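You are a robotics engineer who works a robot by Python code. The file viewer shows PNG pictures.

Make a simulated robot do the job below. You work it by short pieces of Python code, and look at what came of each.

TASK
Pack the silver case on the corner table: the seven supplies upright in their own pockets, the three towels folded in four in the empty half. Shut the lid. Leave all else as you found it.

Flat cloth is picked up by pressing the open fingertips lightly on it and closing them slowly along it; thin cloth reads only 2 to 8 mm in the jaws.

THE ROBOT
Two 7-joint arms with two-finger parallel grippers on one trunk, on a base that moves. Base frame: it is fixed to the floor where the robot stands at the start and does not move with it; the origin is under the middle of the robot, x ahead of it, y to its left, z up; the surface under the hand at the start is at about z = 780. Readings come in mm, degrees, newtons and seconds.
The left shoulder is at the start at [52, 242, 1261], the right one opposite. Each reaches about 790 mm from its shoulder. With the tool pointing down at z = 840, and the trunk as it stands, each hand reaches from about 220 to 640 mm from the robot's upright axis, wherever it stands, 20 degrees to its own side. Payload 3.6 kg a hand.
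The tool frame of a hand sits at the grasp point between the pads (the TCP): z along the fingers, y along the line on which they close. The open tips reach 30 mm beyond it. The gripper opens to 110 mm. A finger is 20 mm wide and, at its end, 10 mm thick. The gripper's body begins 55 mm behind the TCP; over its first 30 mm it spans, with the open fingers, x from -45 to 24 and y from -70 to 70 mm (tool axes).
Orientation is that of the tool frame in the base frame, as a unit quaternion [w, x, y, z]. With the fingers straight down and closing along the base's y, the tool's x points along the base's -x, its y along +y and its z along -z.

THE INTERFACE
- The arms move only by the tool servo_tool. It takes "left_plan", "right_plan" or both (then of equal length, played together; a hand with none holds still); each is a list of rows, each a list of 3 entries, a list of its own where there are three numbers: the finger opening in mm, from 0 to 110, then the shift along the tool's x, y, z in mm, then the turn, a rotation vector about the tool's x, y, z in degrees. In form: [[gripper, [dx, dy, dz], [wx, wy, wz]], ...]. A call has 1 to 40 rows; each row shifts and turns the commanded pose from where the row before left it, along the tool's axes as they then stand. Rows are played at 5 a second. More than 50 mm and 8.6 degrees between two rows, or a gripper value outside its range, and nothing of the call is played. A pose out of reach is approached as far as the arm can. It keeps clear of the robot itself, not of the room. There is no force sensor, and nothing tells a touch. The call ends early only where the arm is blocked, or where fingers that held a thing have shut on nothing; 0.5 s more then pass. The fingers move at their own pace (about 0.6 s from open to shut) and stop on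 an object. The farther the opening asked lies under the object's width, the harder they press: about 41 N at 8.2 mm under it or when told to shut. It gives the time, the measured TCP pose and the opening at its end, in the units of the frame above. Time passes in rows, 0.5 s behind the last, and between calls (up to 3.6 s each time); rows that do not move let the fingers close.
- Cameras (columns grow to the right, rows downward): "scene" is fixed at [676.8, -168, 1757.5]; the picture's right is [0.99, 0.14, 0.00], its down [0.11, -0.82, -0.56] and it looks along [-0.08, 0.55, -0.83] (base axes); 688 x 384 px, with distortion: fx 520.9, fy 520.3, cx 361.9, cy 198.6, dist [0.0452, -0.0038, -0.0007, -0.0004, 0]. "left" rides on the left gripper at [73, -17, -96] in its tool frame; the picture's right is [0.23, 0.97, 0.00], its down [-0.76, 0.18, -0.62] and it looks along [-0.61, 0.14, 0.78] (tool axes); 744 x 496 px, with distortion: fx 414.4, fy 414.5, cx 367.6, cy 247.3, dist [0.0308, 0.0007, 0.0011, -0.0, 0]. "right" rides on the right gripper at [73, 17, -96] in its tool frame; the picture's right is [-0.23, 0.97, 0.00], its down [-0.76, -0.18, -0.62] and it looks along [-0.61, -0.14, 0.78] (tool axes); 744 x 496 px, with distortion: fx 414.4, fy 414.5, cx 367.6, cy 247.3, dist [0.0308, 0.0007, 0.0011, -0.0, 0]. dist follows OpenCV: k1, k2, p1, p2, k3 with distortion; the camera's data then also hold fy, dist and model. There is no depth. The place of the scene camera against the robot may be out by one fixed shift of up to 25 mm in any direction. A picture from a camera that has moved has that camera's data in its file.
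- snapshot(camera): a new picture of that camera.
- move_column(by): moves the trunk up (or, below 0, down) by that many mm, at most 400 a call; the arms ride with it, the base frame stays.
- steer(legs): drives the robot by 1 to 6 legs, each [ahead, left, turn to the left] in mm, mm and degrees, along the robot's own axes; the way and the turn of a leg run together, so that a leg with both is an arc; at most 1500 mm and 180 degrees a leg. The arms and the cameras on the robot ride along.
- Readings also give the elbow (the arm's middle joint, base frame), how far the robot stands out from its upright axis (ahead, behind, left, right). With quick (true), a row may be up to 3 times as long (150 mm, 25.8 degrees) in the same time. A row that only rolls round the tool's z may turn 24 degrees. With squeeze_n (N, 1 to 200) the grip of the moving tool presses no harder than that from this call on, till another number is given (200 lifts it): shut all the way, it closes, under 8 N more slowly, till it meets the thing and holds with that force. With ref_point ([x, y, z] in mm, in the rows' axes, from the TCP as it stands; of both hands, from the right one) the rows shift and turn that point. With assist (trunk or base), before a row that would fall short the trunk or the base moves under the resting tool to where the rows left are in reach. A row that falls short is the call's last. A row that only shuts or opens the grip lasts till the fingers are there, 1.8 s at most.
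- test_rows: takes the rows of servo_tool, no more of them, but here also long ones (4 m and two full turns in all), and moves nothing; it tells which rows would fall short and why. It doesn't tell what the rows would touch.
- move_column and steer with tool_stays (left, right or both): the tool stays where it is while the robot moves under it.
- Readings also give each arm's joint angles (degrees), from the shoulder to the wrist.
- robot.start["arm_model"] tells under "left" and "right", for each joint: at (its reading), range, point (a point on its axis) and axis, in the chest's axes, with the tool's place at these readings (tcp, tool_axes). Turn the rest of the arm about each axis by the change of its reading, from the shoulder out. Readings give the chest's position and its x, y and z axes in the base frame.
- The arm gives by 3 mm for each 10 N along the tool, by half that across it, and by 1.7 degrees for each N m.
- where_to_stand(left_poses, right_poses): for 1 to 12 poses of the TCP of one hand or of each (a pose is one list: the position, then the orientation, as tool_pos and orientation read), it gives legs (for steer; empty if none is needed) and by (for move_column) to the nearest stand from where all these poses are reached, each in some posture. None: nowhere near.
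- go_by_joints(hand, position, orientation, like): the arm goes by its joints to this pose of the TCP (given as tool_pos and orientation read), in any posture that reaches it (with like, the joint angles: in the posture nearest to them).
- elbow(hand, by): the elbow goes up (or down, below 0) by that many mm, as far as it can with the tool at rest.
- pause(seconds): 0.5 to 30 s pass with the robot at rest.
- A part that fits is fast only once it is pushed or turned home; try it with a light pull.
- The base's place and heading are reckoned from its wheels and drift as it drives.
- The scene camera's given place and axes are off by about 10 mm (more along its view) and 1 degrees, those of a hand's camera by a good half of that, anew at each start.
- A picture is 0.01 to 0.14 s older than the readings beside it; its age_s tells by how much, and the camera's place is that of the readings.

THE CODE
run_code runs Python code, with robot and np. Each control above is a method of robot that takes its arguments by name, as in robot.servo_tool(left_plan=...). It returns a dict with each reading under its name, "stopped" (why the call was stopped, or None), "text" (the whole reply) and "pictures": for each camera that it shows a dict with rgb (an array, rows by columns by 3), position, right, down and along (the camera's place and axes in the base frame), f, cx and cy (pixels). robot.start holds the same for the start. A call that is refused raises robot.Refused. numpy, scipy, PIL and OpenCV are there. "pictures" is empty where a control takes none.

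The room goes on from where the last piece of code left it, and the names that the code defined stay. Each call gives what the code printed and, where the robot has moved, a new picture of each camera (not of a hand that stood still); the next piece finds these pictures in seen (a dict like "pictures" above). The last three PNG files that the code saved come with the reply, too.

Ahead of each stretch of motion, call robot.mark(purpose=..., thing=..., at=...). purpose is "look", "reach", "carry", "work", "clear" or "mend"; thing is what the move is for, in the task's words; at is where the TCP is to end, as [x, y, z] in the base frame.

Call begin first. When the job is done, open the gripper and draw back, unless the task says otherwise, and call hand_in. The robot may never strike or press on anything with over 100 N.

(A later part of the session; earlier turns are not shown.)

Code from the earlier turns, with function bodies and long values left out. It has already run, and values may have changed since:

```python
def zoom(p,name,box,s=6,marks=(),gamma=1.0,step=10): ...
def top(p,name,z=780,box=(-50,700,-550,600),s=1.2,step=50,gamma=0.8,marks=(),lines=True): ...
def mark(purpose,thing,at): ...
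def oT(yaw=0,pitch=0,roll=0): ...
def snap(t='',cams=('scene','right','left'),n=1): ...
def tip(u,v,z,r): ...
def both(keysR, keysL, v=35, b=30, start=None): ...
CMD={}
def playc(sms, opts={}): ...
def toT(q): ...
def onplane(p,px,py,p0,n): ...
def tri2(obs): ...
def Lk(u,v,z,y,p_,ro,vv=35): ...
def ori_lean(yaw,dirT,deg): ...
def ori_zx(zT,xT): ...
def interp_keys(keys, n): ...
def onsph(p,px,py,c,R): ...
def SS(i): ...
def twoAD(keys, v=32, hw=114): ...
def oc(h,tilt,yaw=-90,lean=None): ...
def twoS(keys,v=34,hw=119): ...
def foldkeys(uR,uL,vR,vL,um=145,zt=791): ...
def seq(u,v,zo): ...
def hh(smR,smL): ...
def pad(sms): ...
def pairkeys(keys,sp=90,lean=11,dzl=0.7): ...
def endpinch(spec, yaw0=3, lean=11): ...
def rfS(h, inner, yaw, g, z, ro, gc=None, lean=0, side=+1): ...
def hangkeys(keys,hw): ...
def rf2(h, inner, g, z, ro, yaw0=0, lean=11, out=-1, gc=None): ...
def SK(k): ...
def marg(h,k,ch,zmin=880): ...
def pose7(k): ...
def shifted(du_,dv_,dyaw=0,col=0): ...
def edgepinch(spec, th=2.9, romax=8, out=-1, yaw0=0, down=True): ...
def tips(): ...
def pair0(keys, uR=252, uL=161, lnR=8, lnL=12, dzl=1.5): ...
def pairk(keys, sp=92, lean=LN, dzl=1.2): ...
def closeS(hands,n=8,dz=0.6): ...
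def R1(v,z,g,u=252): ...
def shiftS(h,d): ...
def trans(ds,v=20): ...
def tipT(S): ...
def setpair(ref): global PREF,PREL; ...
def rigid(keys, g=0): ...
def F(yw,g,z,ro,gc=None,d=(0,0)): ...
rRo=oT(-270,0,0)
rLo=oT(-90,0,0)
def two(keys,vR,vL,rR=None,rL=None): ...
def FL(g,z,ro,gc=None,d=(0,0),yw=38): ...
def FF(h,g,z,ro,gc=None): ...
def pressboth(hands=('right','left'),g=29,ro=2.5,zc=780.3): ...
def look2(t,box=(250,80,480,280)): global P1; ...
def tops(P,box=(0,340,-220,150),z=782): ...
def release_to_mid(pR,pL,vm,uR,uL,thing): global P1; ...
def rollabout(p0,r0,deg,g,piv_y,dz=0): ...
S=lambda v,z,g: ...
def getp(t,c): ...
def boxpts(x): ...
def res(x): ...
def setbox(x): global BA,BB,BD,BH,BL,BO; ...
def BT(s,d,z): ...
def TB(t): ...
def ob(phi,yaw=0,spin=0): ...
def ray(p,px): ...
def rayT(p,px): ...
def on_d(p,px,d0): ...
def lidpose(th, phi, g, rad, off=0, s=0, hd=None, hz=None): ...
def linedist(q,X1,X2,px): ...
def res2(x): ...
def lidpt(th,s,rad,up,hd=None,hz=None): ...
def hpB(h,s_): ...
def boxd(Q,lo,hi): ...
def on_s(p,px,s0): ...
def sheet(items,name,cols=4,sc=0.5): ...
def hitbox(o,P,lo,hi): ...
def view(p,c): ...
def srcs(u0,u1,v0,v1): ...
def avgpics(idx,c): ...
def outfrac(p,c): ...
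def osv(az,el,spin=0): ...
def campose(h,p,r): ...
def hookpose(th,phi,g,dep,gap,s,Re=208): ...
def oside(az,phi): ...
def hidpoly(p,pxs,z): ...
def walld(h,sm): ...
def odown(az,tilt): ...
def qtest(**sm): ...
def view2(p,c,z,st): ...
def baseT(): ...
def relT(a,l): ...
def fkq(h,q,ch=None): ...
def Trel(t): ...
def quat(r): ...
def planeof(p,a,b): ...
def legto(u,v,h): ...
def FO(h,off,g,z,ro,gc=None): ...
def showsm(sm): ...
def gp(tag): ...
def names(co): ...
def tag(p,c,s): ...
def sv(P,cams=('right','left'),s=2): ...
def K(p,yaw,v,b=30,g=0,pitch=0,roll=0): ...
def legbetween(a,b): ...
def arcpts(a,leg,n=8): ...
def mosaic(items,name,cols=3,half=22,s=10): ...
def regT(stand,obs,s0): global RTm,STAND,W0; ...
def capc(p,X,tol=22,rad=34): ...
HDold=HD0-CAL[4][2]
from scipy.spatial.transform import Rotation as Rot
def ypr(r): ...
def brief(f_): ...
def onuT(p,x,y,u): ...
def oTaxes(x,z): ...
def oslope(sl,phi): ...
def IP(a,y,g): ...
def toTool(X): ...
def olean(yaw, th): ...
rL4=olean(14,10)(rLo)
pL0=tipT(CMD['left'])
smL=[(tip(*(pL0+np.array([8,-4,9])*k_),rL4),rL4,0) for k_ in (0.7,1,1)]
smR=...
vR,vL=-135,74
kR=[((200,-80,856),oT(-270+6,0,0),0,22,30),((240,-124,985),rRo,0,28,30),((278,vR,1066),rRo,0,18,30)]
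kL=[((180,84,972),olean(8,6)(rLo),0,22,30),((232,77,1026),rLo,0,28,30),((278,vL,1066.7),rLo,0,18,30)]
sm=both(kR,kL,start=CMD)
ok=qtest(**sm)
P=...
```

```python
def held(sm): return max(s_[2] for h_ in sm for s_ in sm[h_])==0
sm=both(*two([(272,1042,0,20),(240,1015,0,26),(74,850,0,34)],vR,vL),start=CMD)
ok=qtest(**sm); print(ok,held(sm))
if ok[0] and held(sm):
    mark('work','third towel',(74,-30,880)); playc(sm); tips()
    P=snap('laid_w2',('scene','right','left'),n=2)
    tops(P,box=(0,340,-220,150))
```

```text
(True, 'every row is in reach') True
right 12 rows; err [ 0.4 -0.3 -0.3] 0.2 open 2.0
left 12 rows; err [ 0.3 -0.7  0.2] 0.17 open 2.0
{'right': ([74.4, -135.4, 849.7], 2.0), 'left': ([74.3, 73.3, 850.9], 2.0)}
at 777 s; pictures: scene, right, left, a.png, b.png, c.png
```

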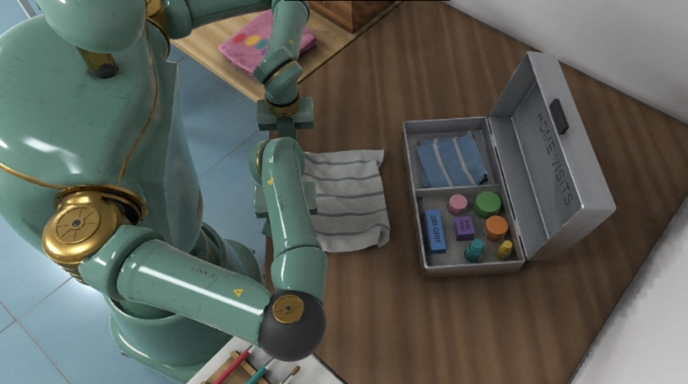

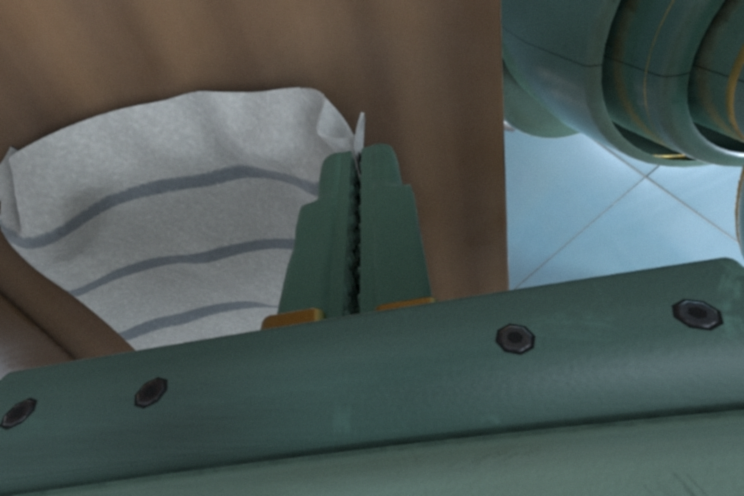

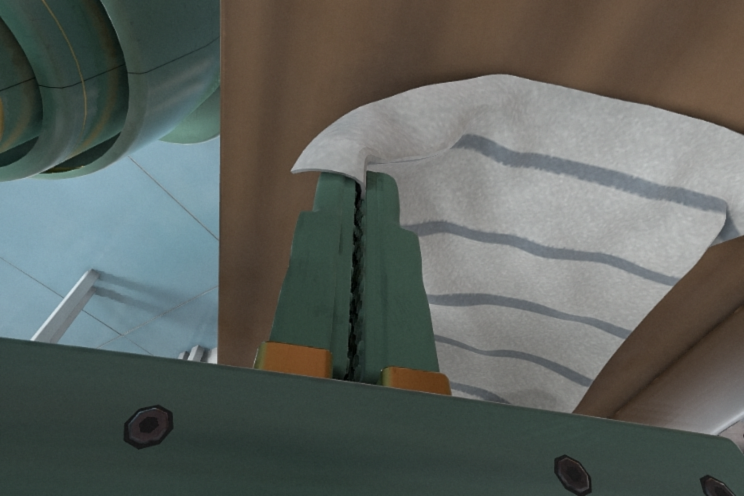

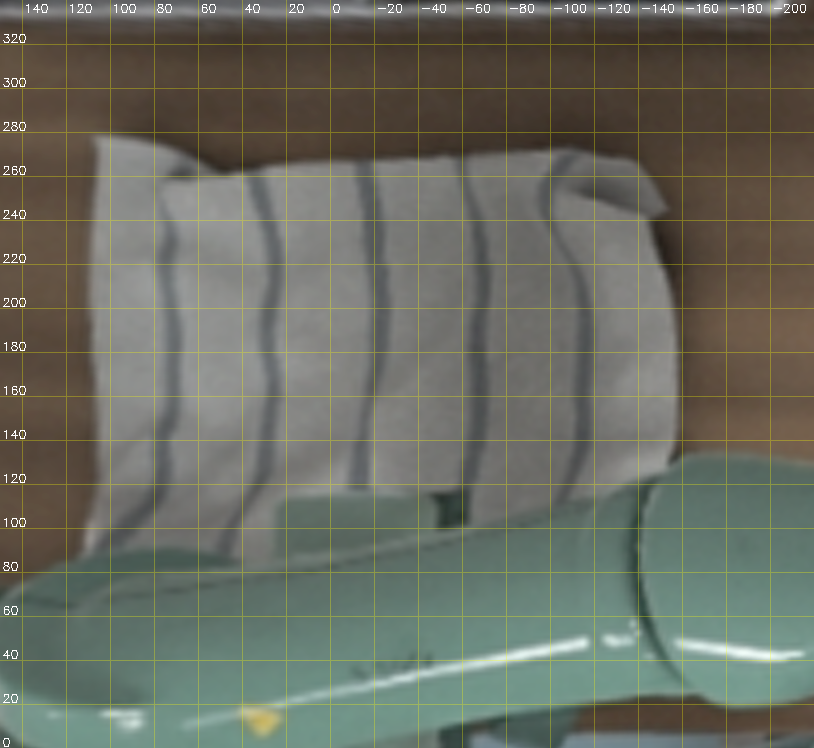

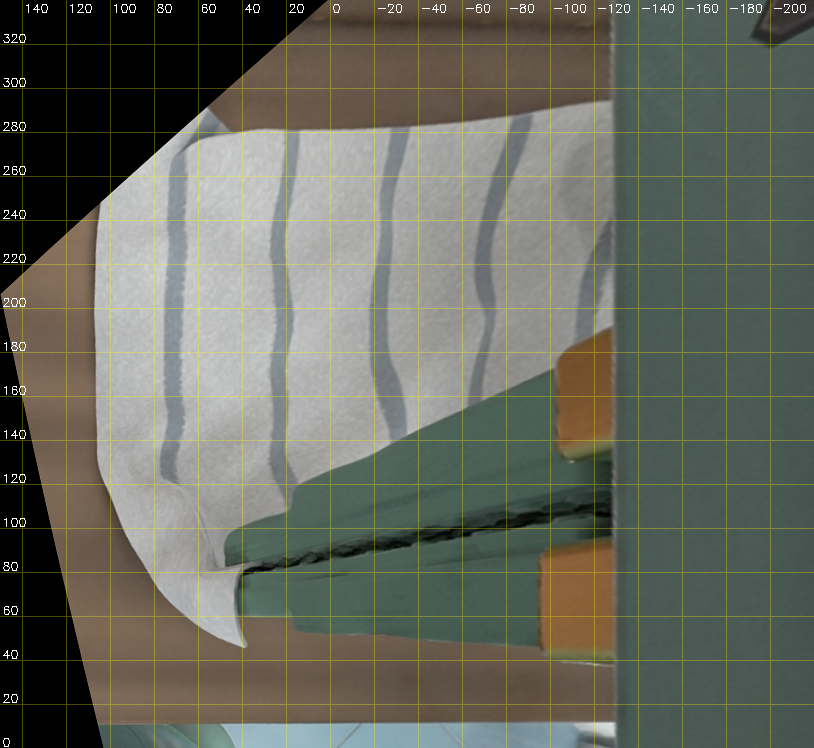

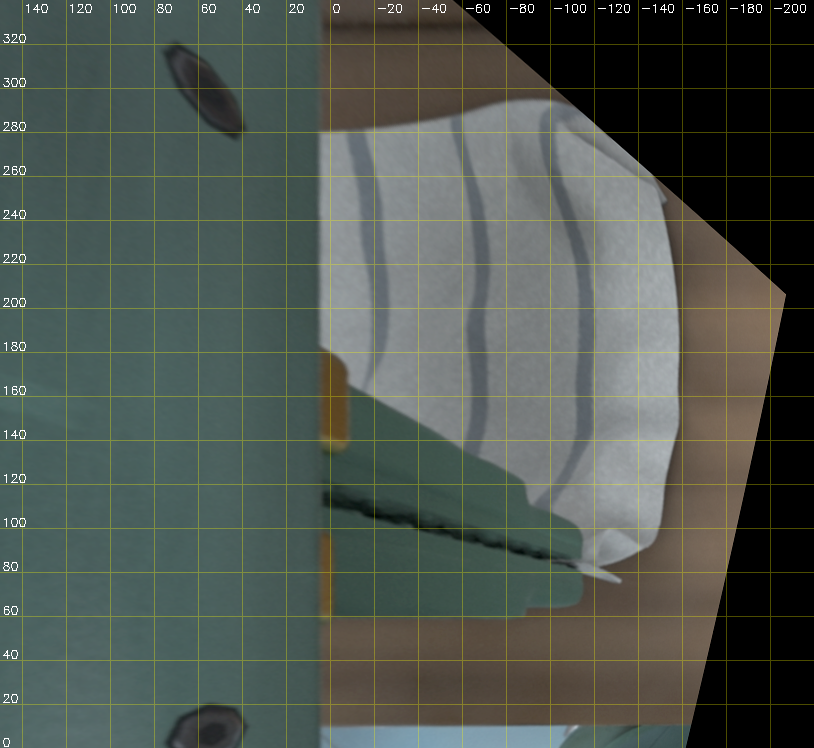

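```python
P=snap('laid_w2b',('scene','right','left'),n=6)
zoom(P['scene'],'z1.png',(340,140,400,260),s=11,gamma=0.8)
zoom(P['right'],'z2.png',(0,120,160,360),s=5,gamma=0.75)
zoom(P['left'],'z3.png',(560,100,744,420),s=4,gamma=0.8)
```

```text
at 777 s; pictures: z1.png, z2.png, z3.png
```

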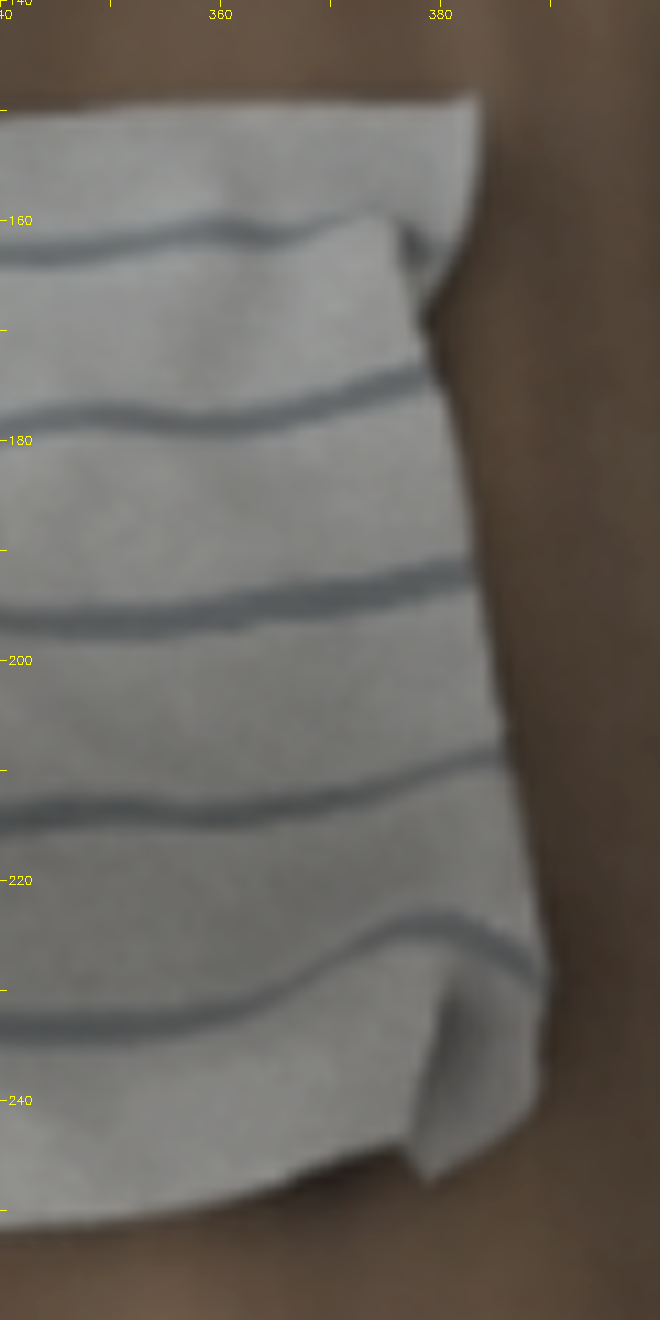

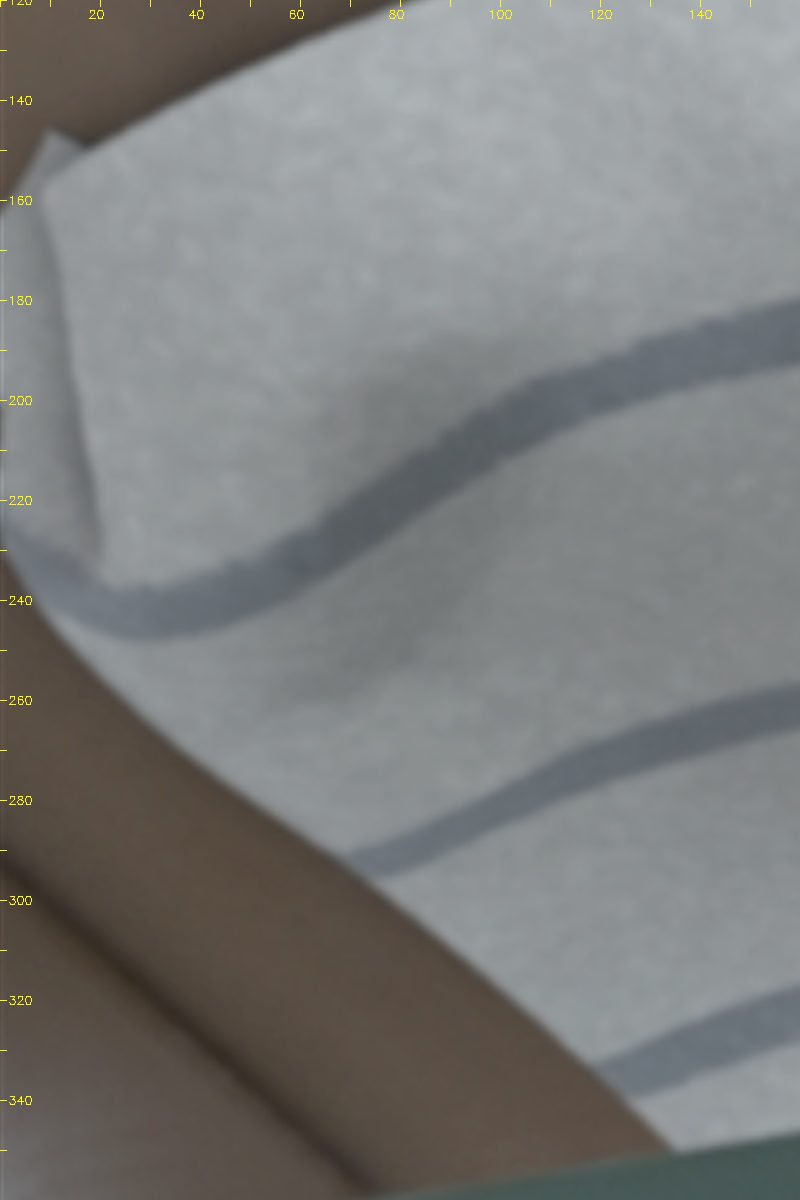

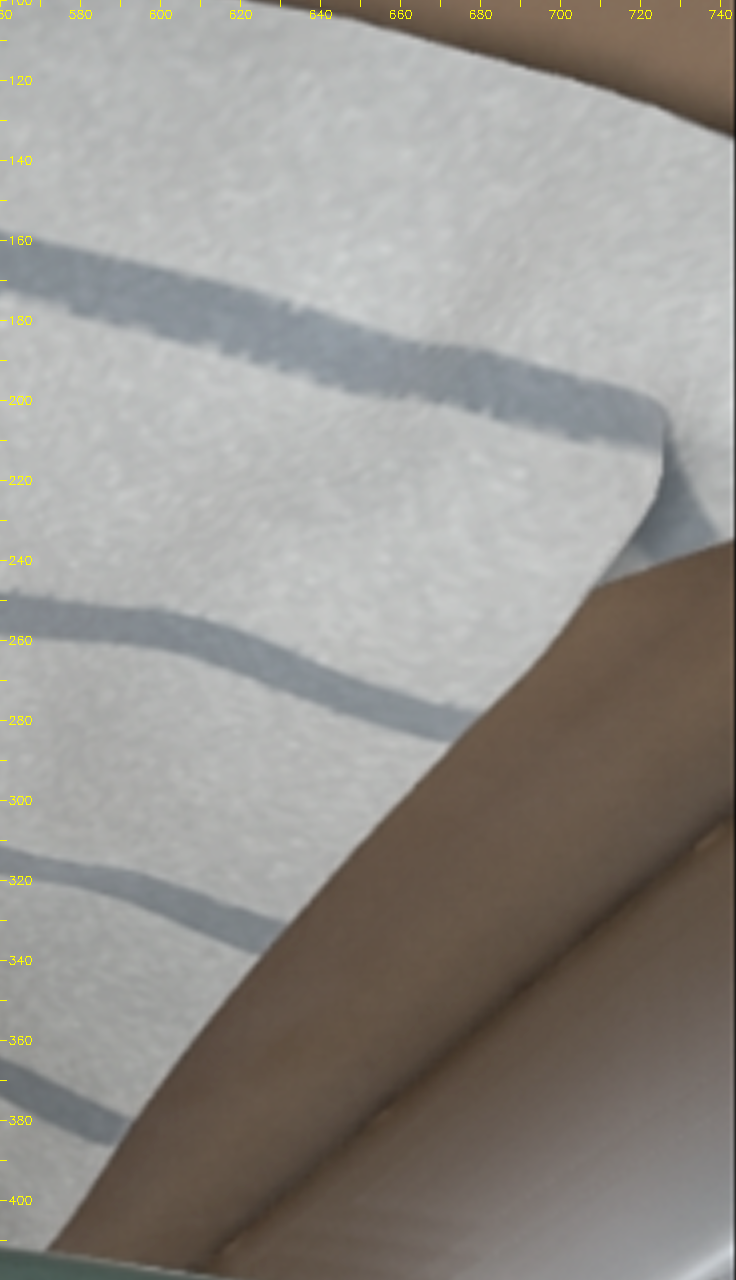

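```python
sm=both(*two([(42,846,0,12)],vR,vL),start=CMD)
ok=qtest(**sm); print(ok,held(sm),len(sm['right']))
if ok[0] and held(sm):
    mark('work','third towel',(42,-30,876)); playc(sm); tips()
    P=snap('laid_w3',('scene','right','left'),n=3)
    tops(P,box=(0,340,-220,150))
```

```text
(True, 'every row is in reach') True 4
right 4 rows; err [ 0.8 -0.6 -0.5] 0.2 open 2.0
left 4 rows; err [-0.4 -0.5  0.1] 0.12 open 2.0
{'right': ([42.7, -135.7, 845.5], 2.0), 'left': ([41.6, 73.6, 846.8], 2.0)}
at 778 s; pictures: scene, right, left, a.png, b.png, c.png
```

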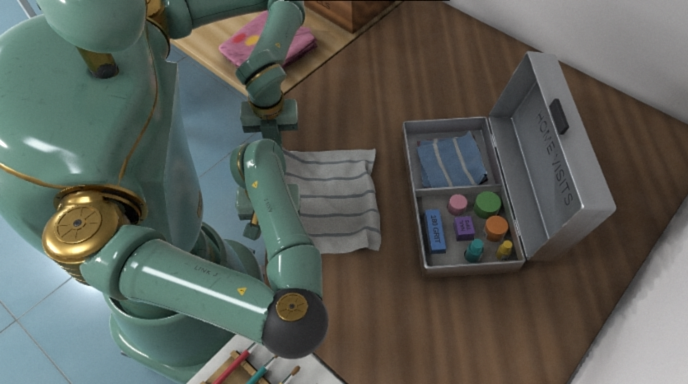

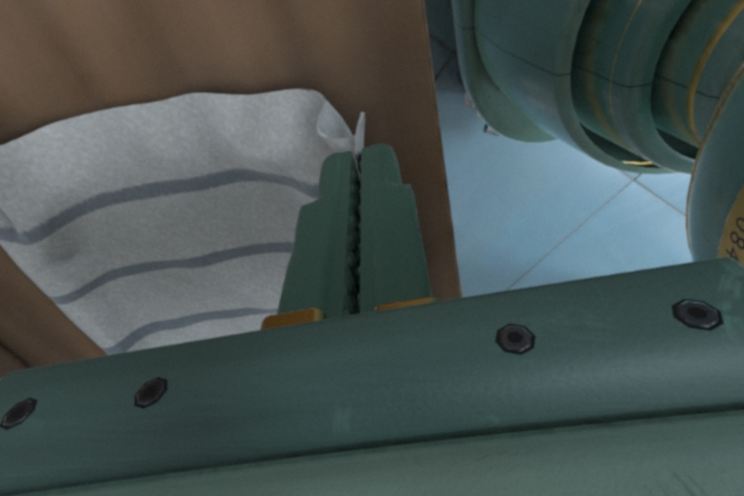

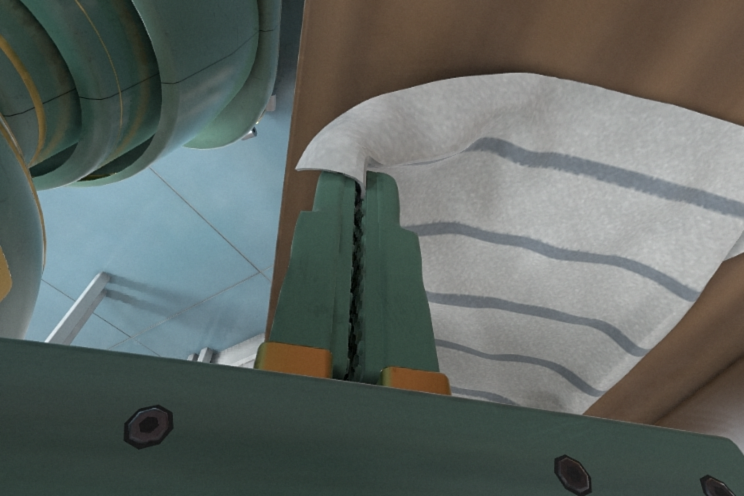

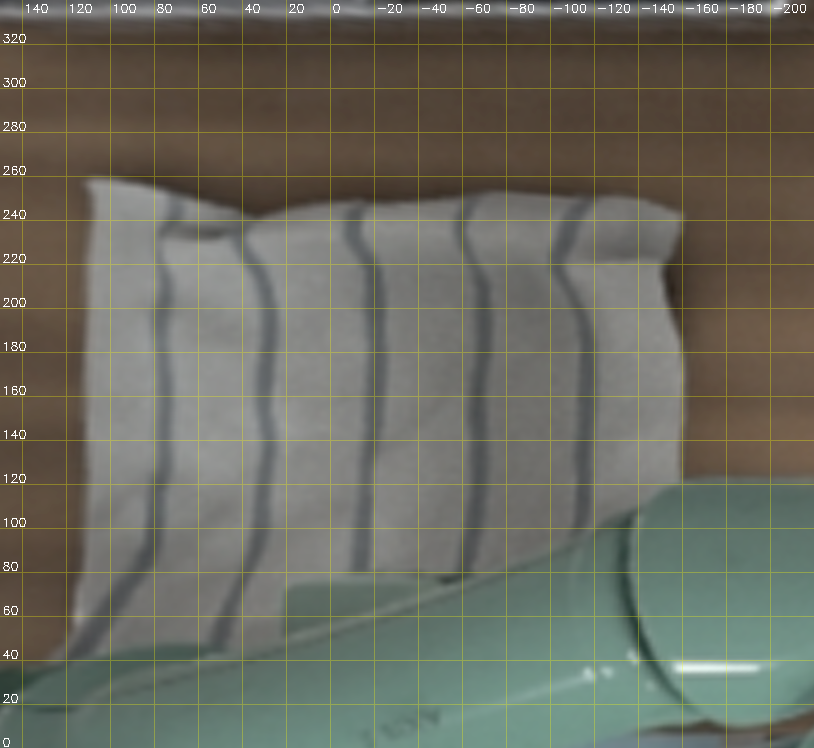

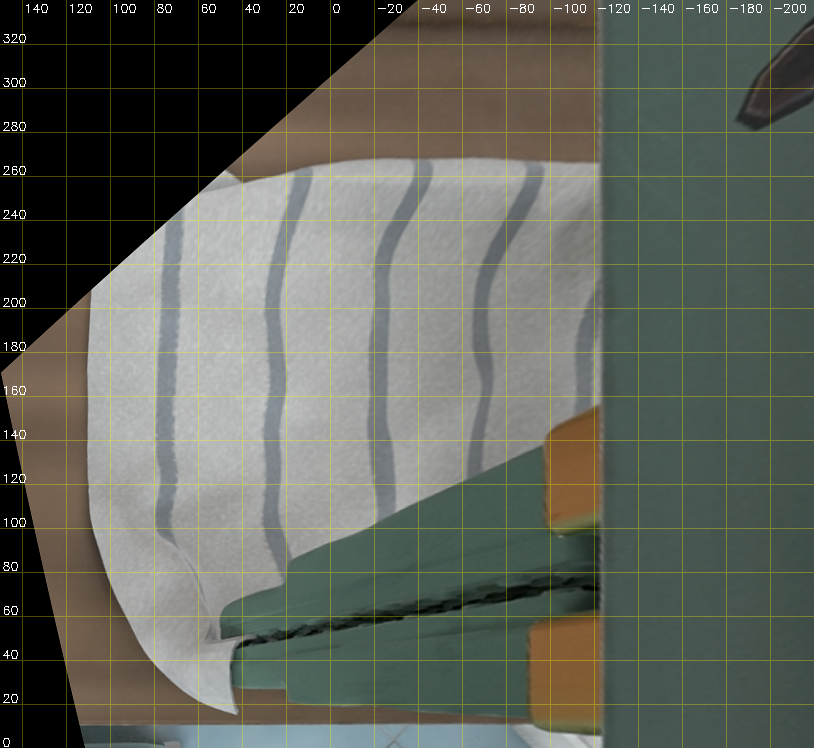

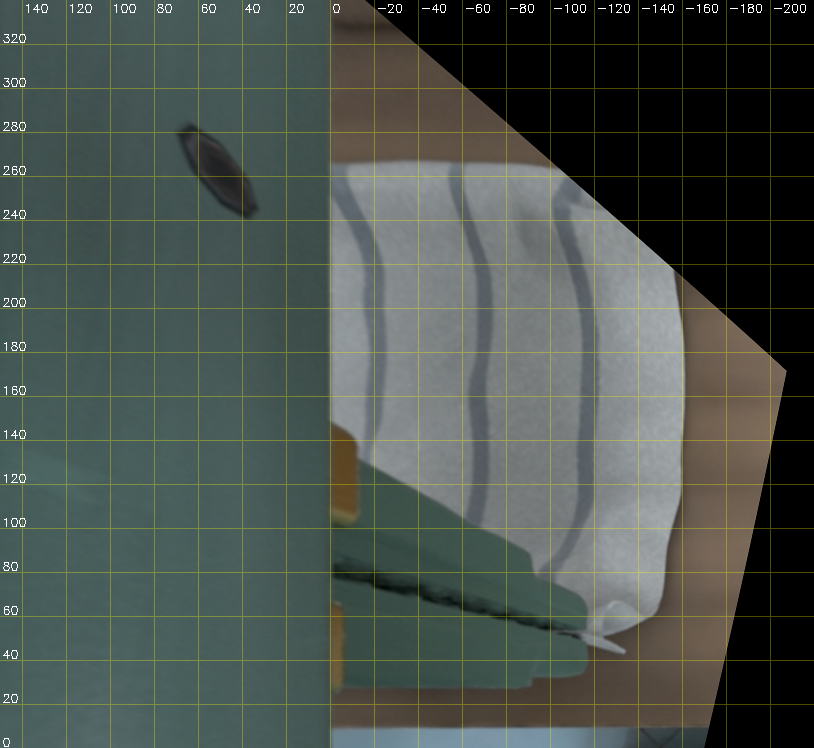

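```python
sm=both(*two([(34,866,0,12)],vR,vL),start=CMD)
ok=qtest(**sm); print(ok,held(sm),len(sm['right']))
if ok[0] and held(sm):
    mark('work','third towel',(34,-30,896)); playc(sm); tips()
    P=snap('laid_w4',('scene','right','left'),n=3)
    tops(P,box=(0,340,-220,150))
```

```text
(True, 'every row is in reach') True 3
right 3 rows; err [ 0.8 -0.1  0.3] 0.28 open 2.0
left 3 rows; err [-0.2 -0.6  0.3] 0.12 open 2.0
{'right': ([34.8, -135.2, 866.3], 2.0), 'left': ([33.9, 73.5, 867.0], 2.0)}
at 779 s; pictures: scene, right, left, a.png, b.png, c.png
```

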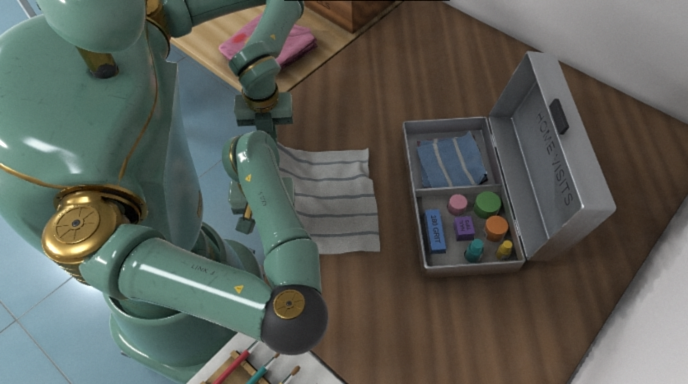

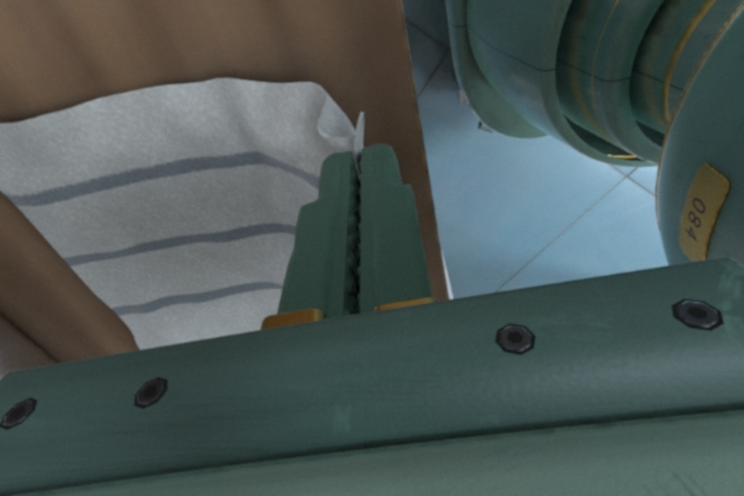

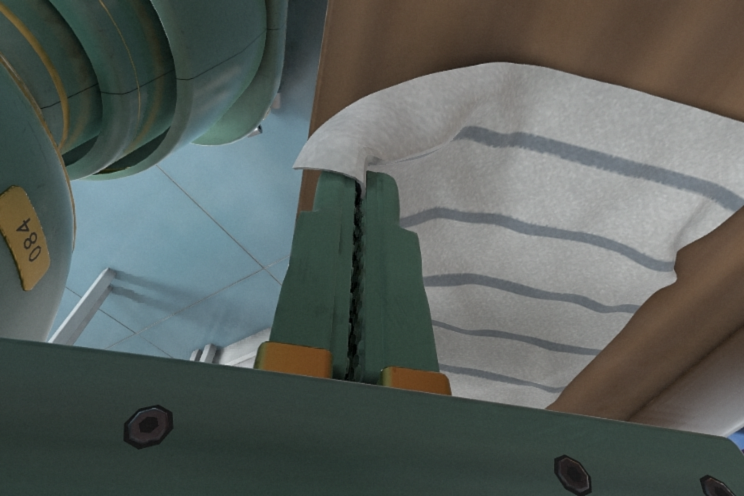

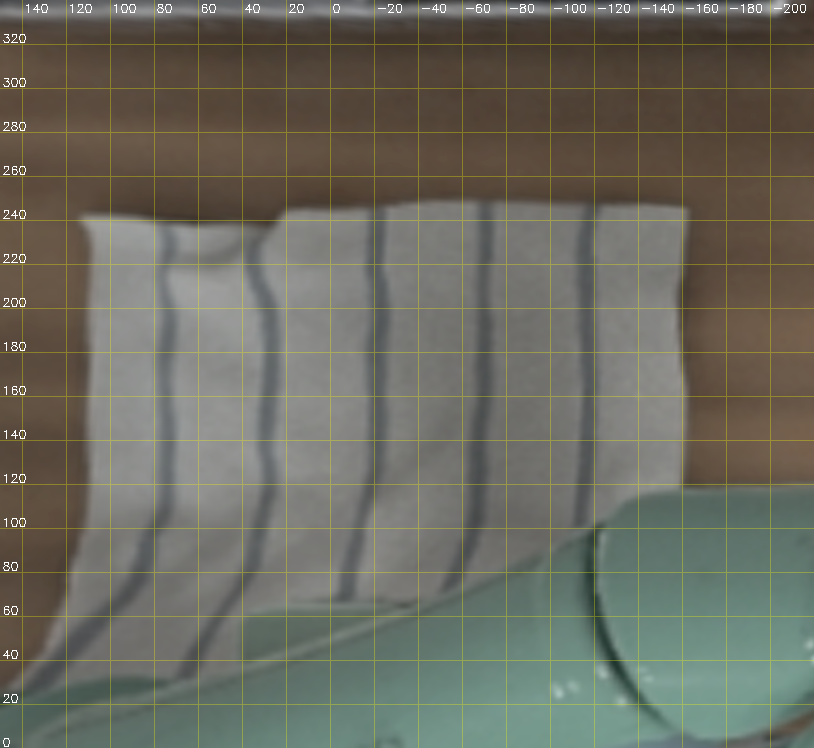

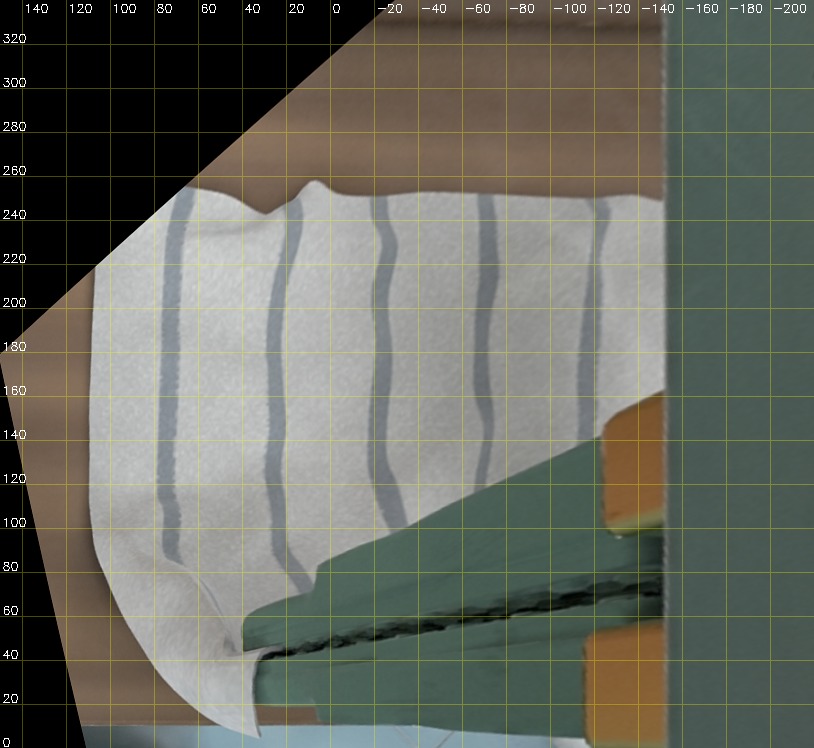

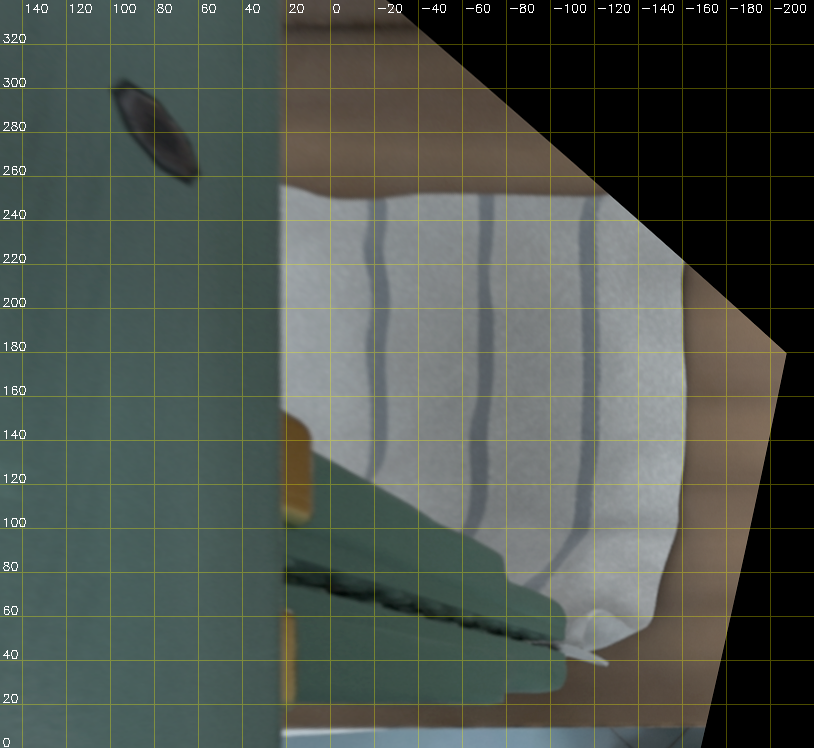

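```python
kR,kL=two([(35,876,0,10,0,8),(110,877,0,28),(197,826,0,24)],vR,vL)
kL[0]=((33,vL,881),)+kL[0][1:]
sm=both(kR,kL,start=CMD)
ok=qtest(**sm); print(ok,held(sm),[tuple(np.round(tipT(s_))[[0,2]]) for s_ in sm['left']])
if ok[0] and held(sm):
    mark('work','third towel',(218,-30,823)); playc(sm); tips()
    P=snap('fold_w1',('scene','right','left'),n=3)
    tops(P,box=(60,300,-200,150))
```

```text
(True, 'every row is in reach') True [(np.float64(34.0), np.float64(874.0)), (np.float64(39.0), np.float64(881.0)), (np.float64(59.0), np.float64(880.0)), (np.float64(87.0), np.float64(879.0)), (np.float64(112.0), np.float64(873.0)), (np.float64(134.0), np.float64(864.0)), (np.float64(154.0), np.float64(852.0)), (np.float64(174.0), np.float64(840.0)), (np.float64(191.0), np.float64(830.0)), (np.float64(197.0), np.float64(827.0))]
right 10 rows; err [ 0.7 -0.1 -0.5] 0.28 open 2.0
left 10 rows; err [-0.1 -0.4 -0.3] 0.16 open 2.0
{'right': ([197.7, -135.2, 825.5], 2.0), 'left': ([196.9, 73.7, 826.4], 2.0)}
at 782 s; pictures: scene, right, left, a.png, b.png, c.png
```

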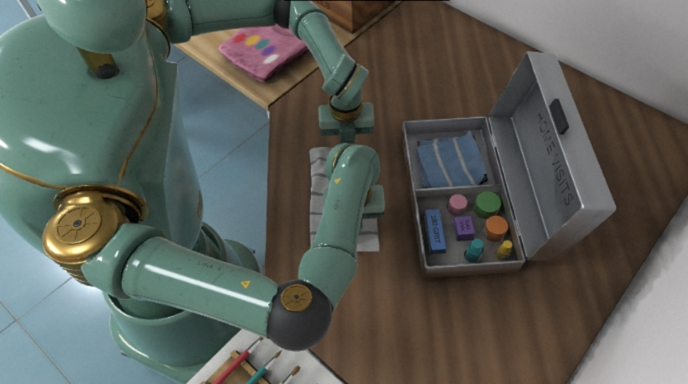

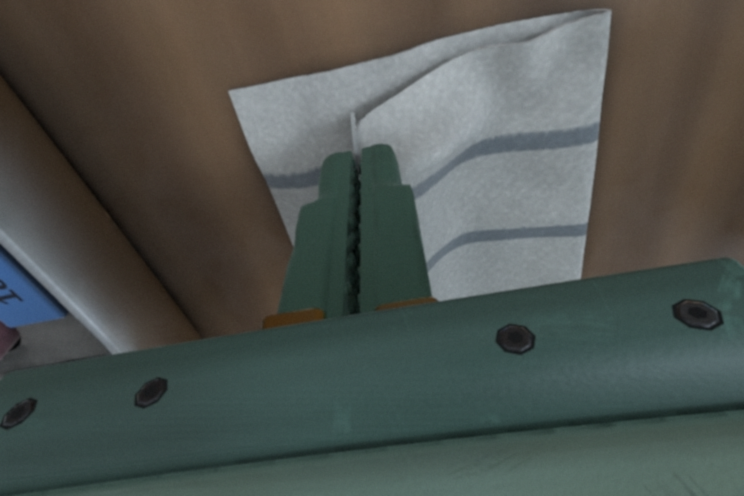

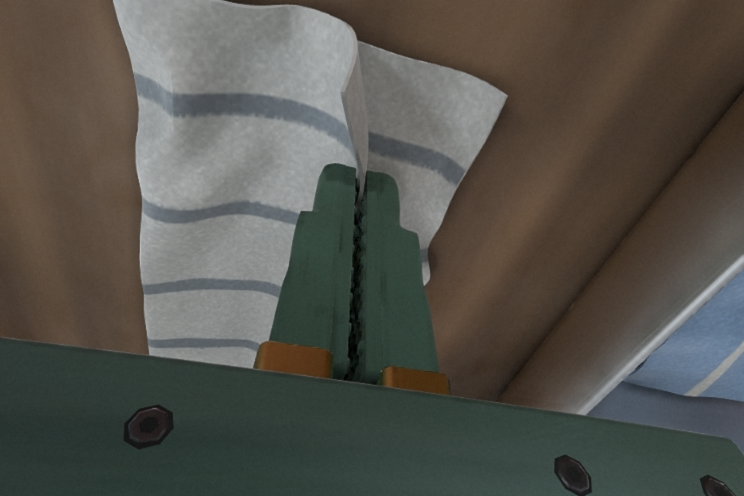

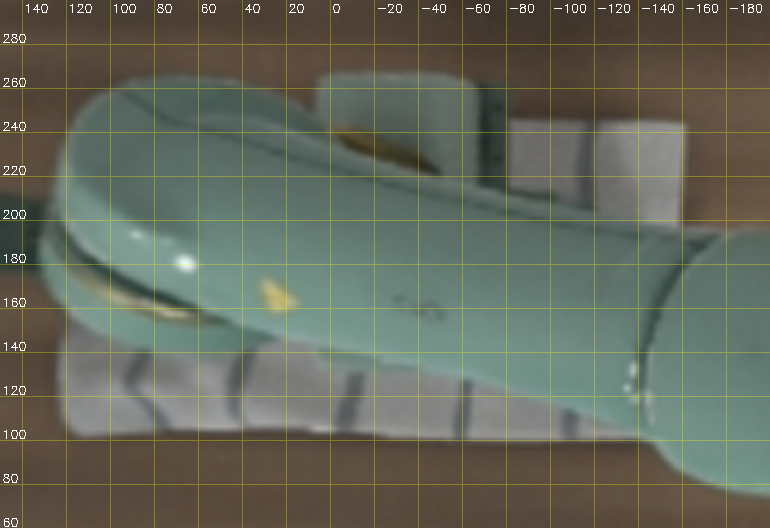

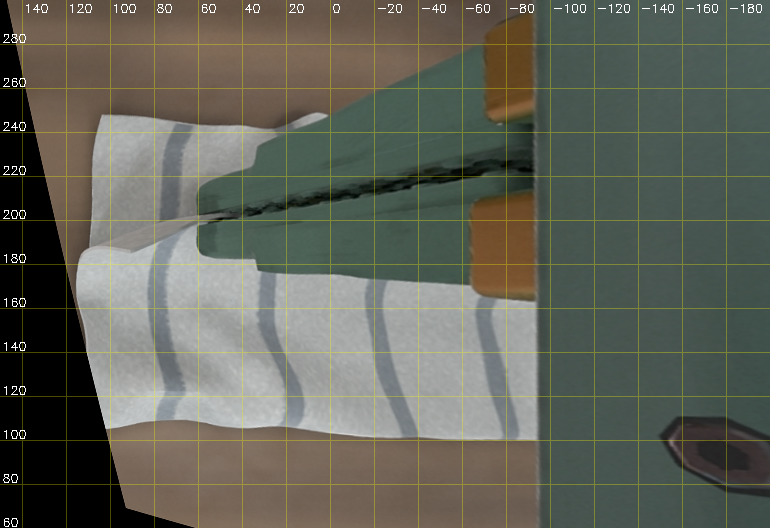

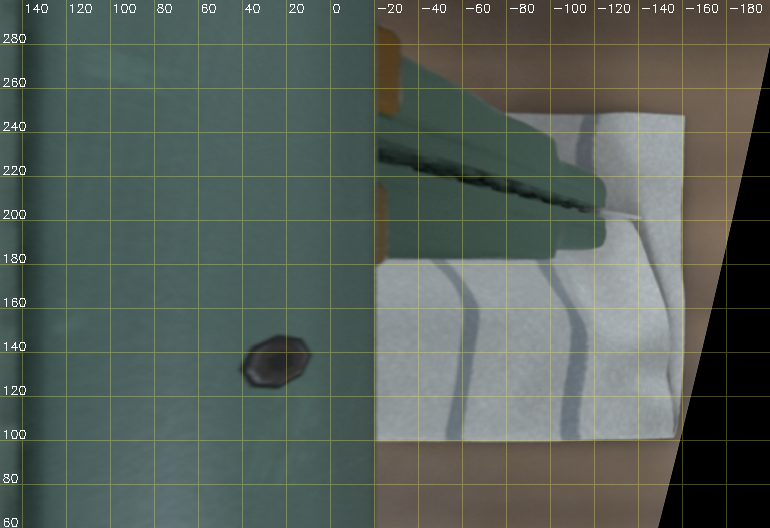

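```python
brief(release_to_mid); brief(rfS)
for tg in ('fold1_blue','pre_mid','press_mid_blue','blue_mid_shut3','blue_mid_hang'):
    st_=gp(tg)[2]; out=[]
    for h_ in ('right','left'):
        q_=np.array(st_[h_+'_orientation']); r_=Rot.from_quat([*q_[1:],q_[0]]); p_=np.array(st_[h_+'_tool_pos'])+r_.apply([0,0,30])
        Rz_=Rot.from_euler('z',-HDold,degrees=True)
        out.append((np.round(Rz_.apply(p_-np.array([380.6,425,0])),1).tolist(),np.round((Rz_*r_).apply([0,0,1]),2).tolist(),np.round((Rz_*r_).apply([1,0,0]),2).tolist(),st_[h_+'_opening']))
    print(tg,out)
Pb_=gp('pre_mid')[1]
top(Pb_['scene'],'z1.png',z=784,box=(100,310,-190,140),s=3,step=20)
top(Pb_['right'],'z2.png',z=784,box=(100,310,-190,140),s=3,step=20)
```

```text
release_to_mid both pR 0 [] pR 1 [] 789.5 r1R 0 8 0 pR 0 [] 10 + pR 1 [] 792 r1R 26 6 0 pL 0 [] pL 1 [] 790.5 r1L 0 8 0 pL 0 [] 10 + pL 1 [] 793 r1L 26 6 0 CMD ('start', CALL_KW rel= rel h h, h= rel, h [] -1 [] st= h= oT -180 LN 0 CALL rPR= oT 0 LN 0 CALL rPL= samples 'right' wp tip pR 0 [] 10 + pR 1 [] 835 rRo CALL rRo 30 20 15 ('v', 'b' CALL_KW wp tip uR 2 + vm 65 - 838 oT -200 7 0 CALL CALL oT -200 7 0 CALL 40 30 20 ('v', 'b' CALL_KW wp tip uR, vm 818 rPR CALL rPR 42 22 ('v', CALL_KW st 'right' [] ('start', CALL_KW sR= samples 'left' wp tip pL 0 [] 6 + pL 1 [] 835 rLo CALL rLo 30 20 20 ('v', 'b' CALL_KW wp tip uL 9 + vm 93 + 842 oT -25 8 0 CALL CALL oT -25 8 0 CALL 40 30 30 ('v', 'b' CALL_KW wp tip uL, vm 819 rPL CALL rPL 42 25 ('v', CALL_KW st 'left' [] ('start', CALL_KW sL= pad rel 'right' [] sR + rel 'left' [] sL + ('right', 'left' CALL sm= test ( sm CALL_FUNCTION_EX r= print min hh sm 'right' [] sm 'left' [] CALL CALL CALL print minclear 'right' sm 'right' [] CALL minclear 'left' sm 'left' [] CALL CALL 'every row' r 'text' [] min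 hh sm 'right' [] sm 'left' [] CALL CALL 18 bool(> mark 'reach' thing, sm 'right' [] -1 [] 0 [] CALL playc sm CALL tips CALL snap 'pre_mid' 2 ('n', CALL_KW P1= top P1 'left' [] '/tmp/b.png' 784 (120, 310, -180, 130 3 20 ('z', 'box', 's', 'step' CALL_KW top P1 'right' [] '/tmp/c.png' 783 (120, 310, -180, 130 3 20 ('z', 'box', 's', 'step' CALL_KW None None None h=
rfS oT yaw, lean 0 CALL r0= RTm T r0 apply (0, 1, 0 CALL @ y, side= y None 2 BINARY_SLICE * np linalg norm y None 2 BINARY_SLICE CALL / e= leanto r0, e 0 [] UNARY_NEGATIVE e 1 [] UNARY_NEGATIVE 0 ro CALL r= np array inner CALL e, g * 2 / - c= tip c 0 [] c 1 [] z, r CALL r float gc g CALL RETURN_VALUE gc CALL RETURN_VALUE
fold1_blue [([256.4, -138.9, 792.4], [-0.1, 0.01, -0.99], [0.0, -1.0, -0.01], 2.0), ([257.7, 81.7, 793.0], [-0.11, -0.0, -0.99], [-0.0, 1.0, -0.0], 2.0)]
pre_mid [([264.5, -22.7, 817.7], [-0.16, 0.0, -0.99], [0.99, 0.0, -0.16], 41.0), ([155.5, -23.5, 818.1], [0.15, 0.0, -0.99], [-0.99, 0.0, -0.15], 40.6)]
press_mid_blue [([264.6, -26.3, 785.4], [-0.29, 0.0, -0.96], [0.96, 0.0, -0.29], 44.1), ([155.2, -24.1, 785.5], [0.15, 0.0, -0.99], [-0.99, 0.0, -0.15], 40.6)]
blue_mid_shut3 [([264.8, -34.4, 785.3], [-0.29, 0.0, -0.96], [0.96, -0.0, -0.29], 3.5), ([155.0, -23.9, 785.5], [0.16, 0.0, -0.99], [-0.99, -0.0, -0.16], 5.5)]
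blue_mid_hang [([262.7, -34.8, 930.1], [-0.09, 0.01, -1.0], [0.99, -0.1, -0.09], 3.5), ([155.2, -23.9, 928.3], [0.09, -0.01, -1.0], [-0.99, 0.1, -0.09], 5.5)]
at 782 s; pictures: z1.png, z2.png
```

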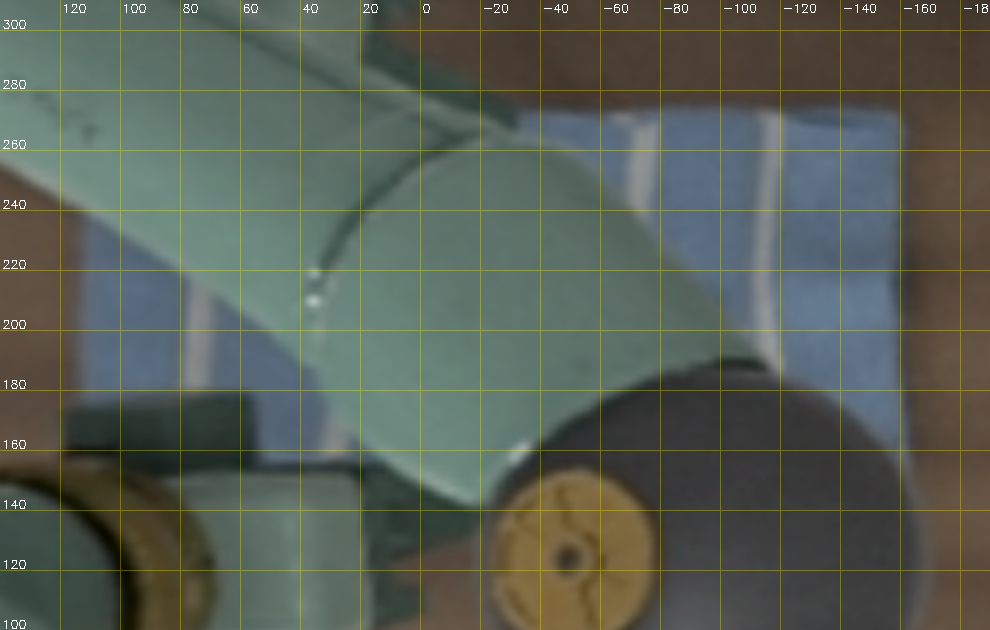

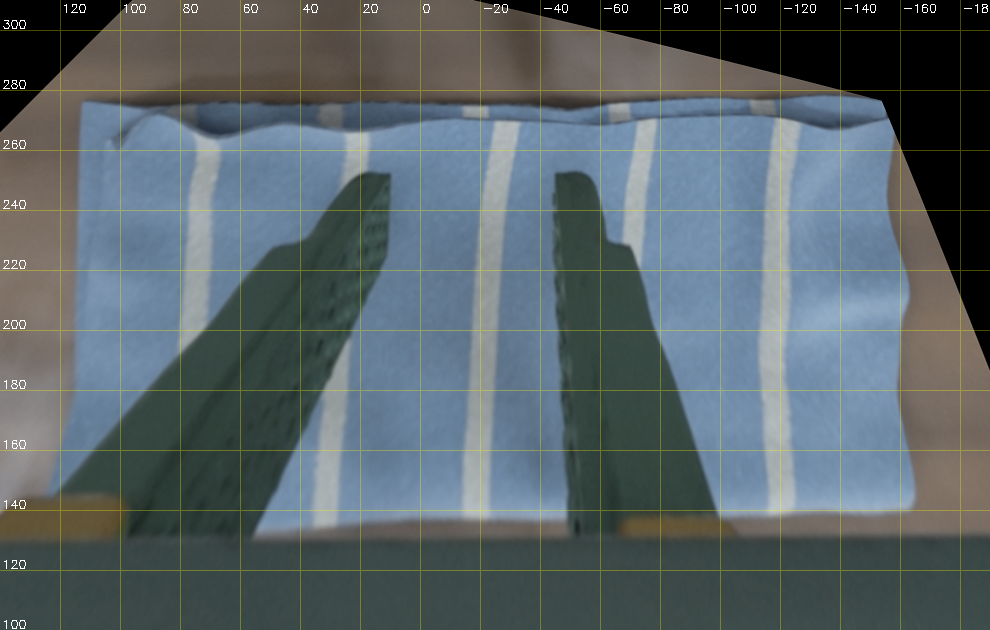

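```python
vR,vL=-138,71
sm=both(*two([(212,811,3,14),(224,793,6,9)],vR,vL),start=CMD)
ok=qtest(**sm); print(ok,held(sm),[tuple(np.round(tipT(s_))[[0,2]]) for s_ in sm['left']])
if ok[0] and held(sm):
    playc(sm); tips()
    P=snap('fold_w2',('scene','right','left'),n=3)
    top(P['left'],'z1.png',z=784,box=(80,280,-190,140),s=3,step=20)
    top(P['right'],'z2.png',z=784,box=(80,280,-190,140),s=3,step=20)
```

```text
(True, 'every row is in reach') True [(np.float64(202.0), np.float64(822.0)), (np.float64(211.0), np.float64(813.0)), (np.float64(216.0), np.float64(806.0)), (np.float64(221.0), np.float64(799.0)), (np.float64(224.0), np.float64(794.0))]
right 5 rows; err [ 0.8 -0.6 -0.6] 0.13 open 2.0
left 5 rows; err [-0.1 -1.1  0.2] 0.26 open 2.0
{'right': ([224.8, -138.6, 792.4], 2.0), 'left': ([223.9, 70.0, 793.9], 2.0)}
at 783 s; pictures: scene, right, left, z1.png, z2.png
```

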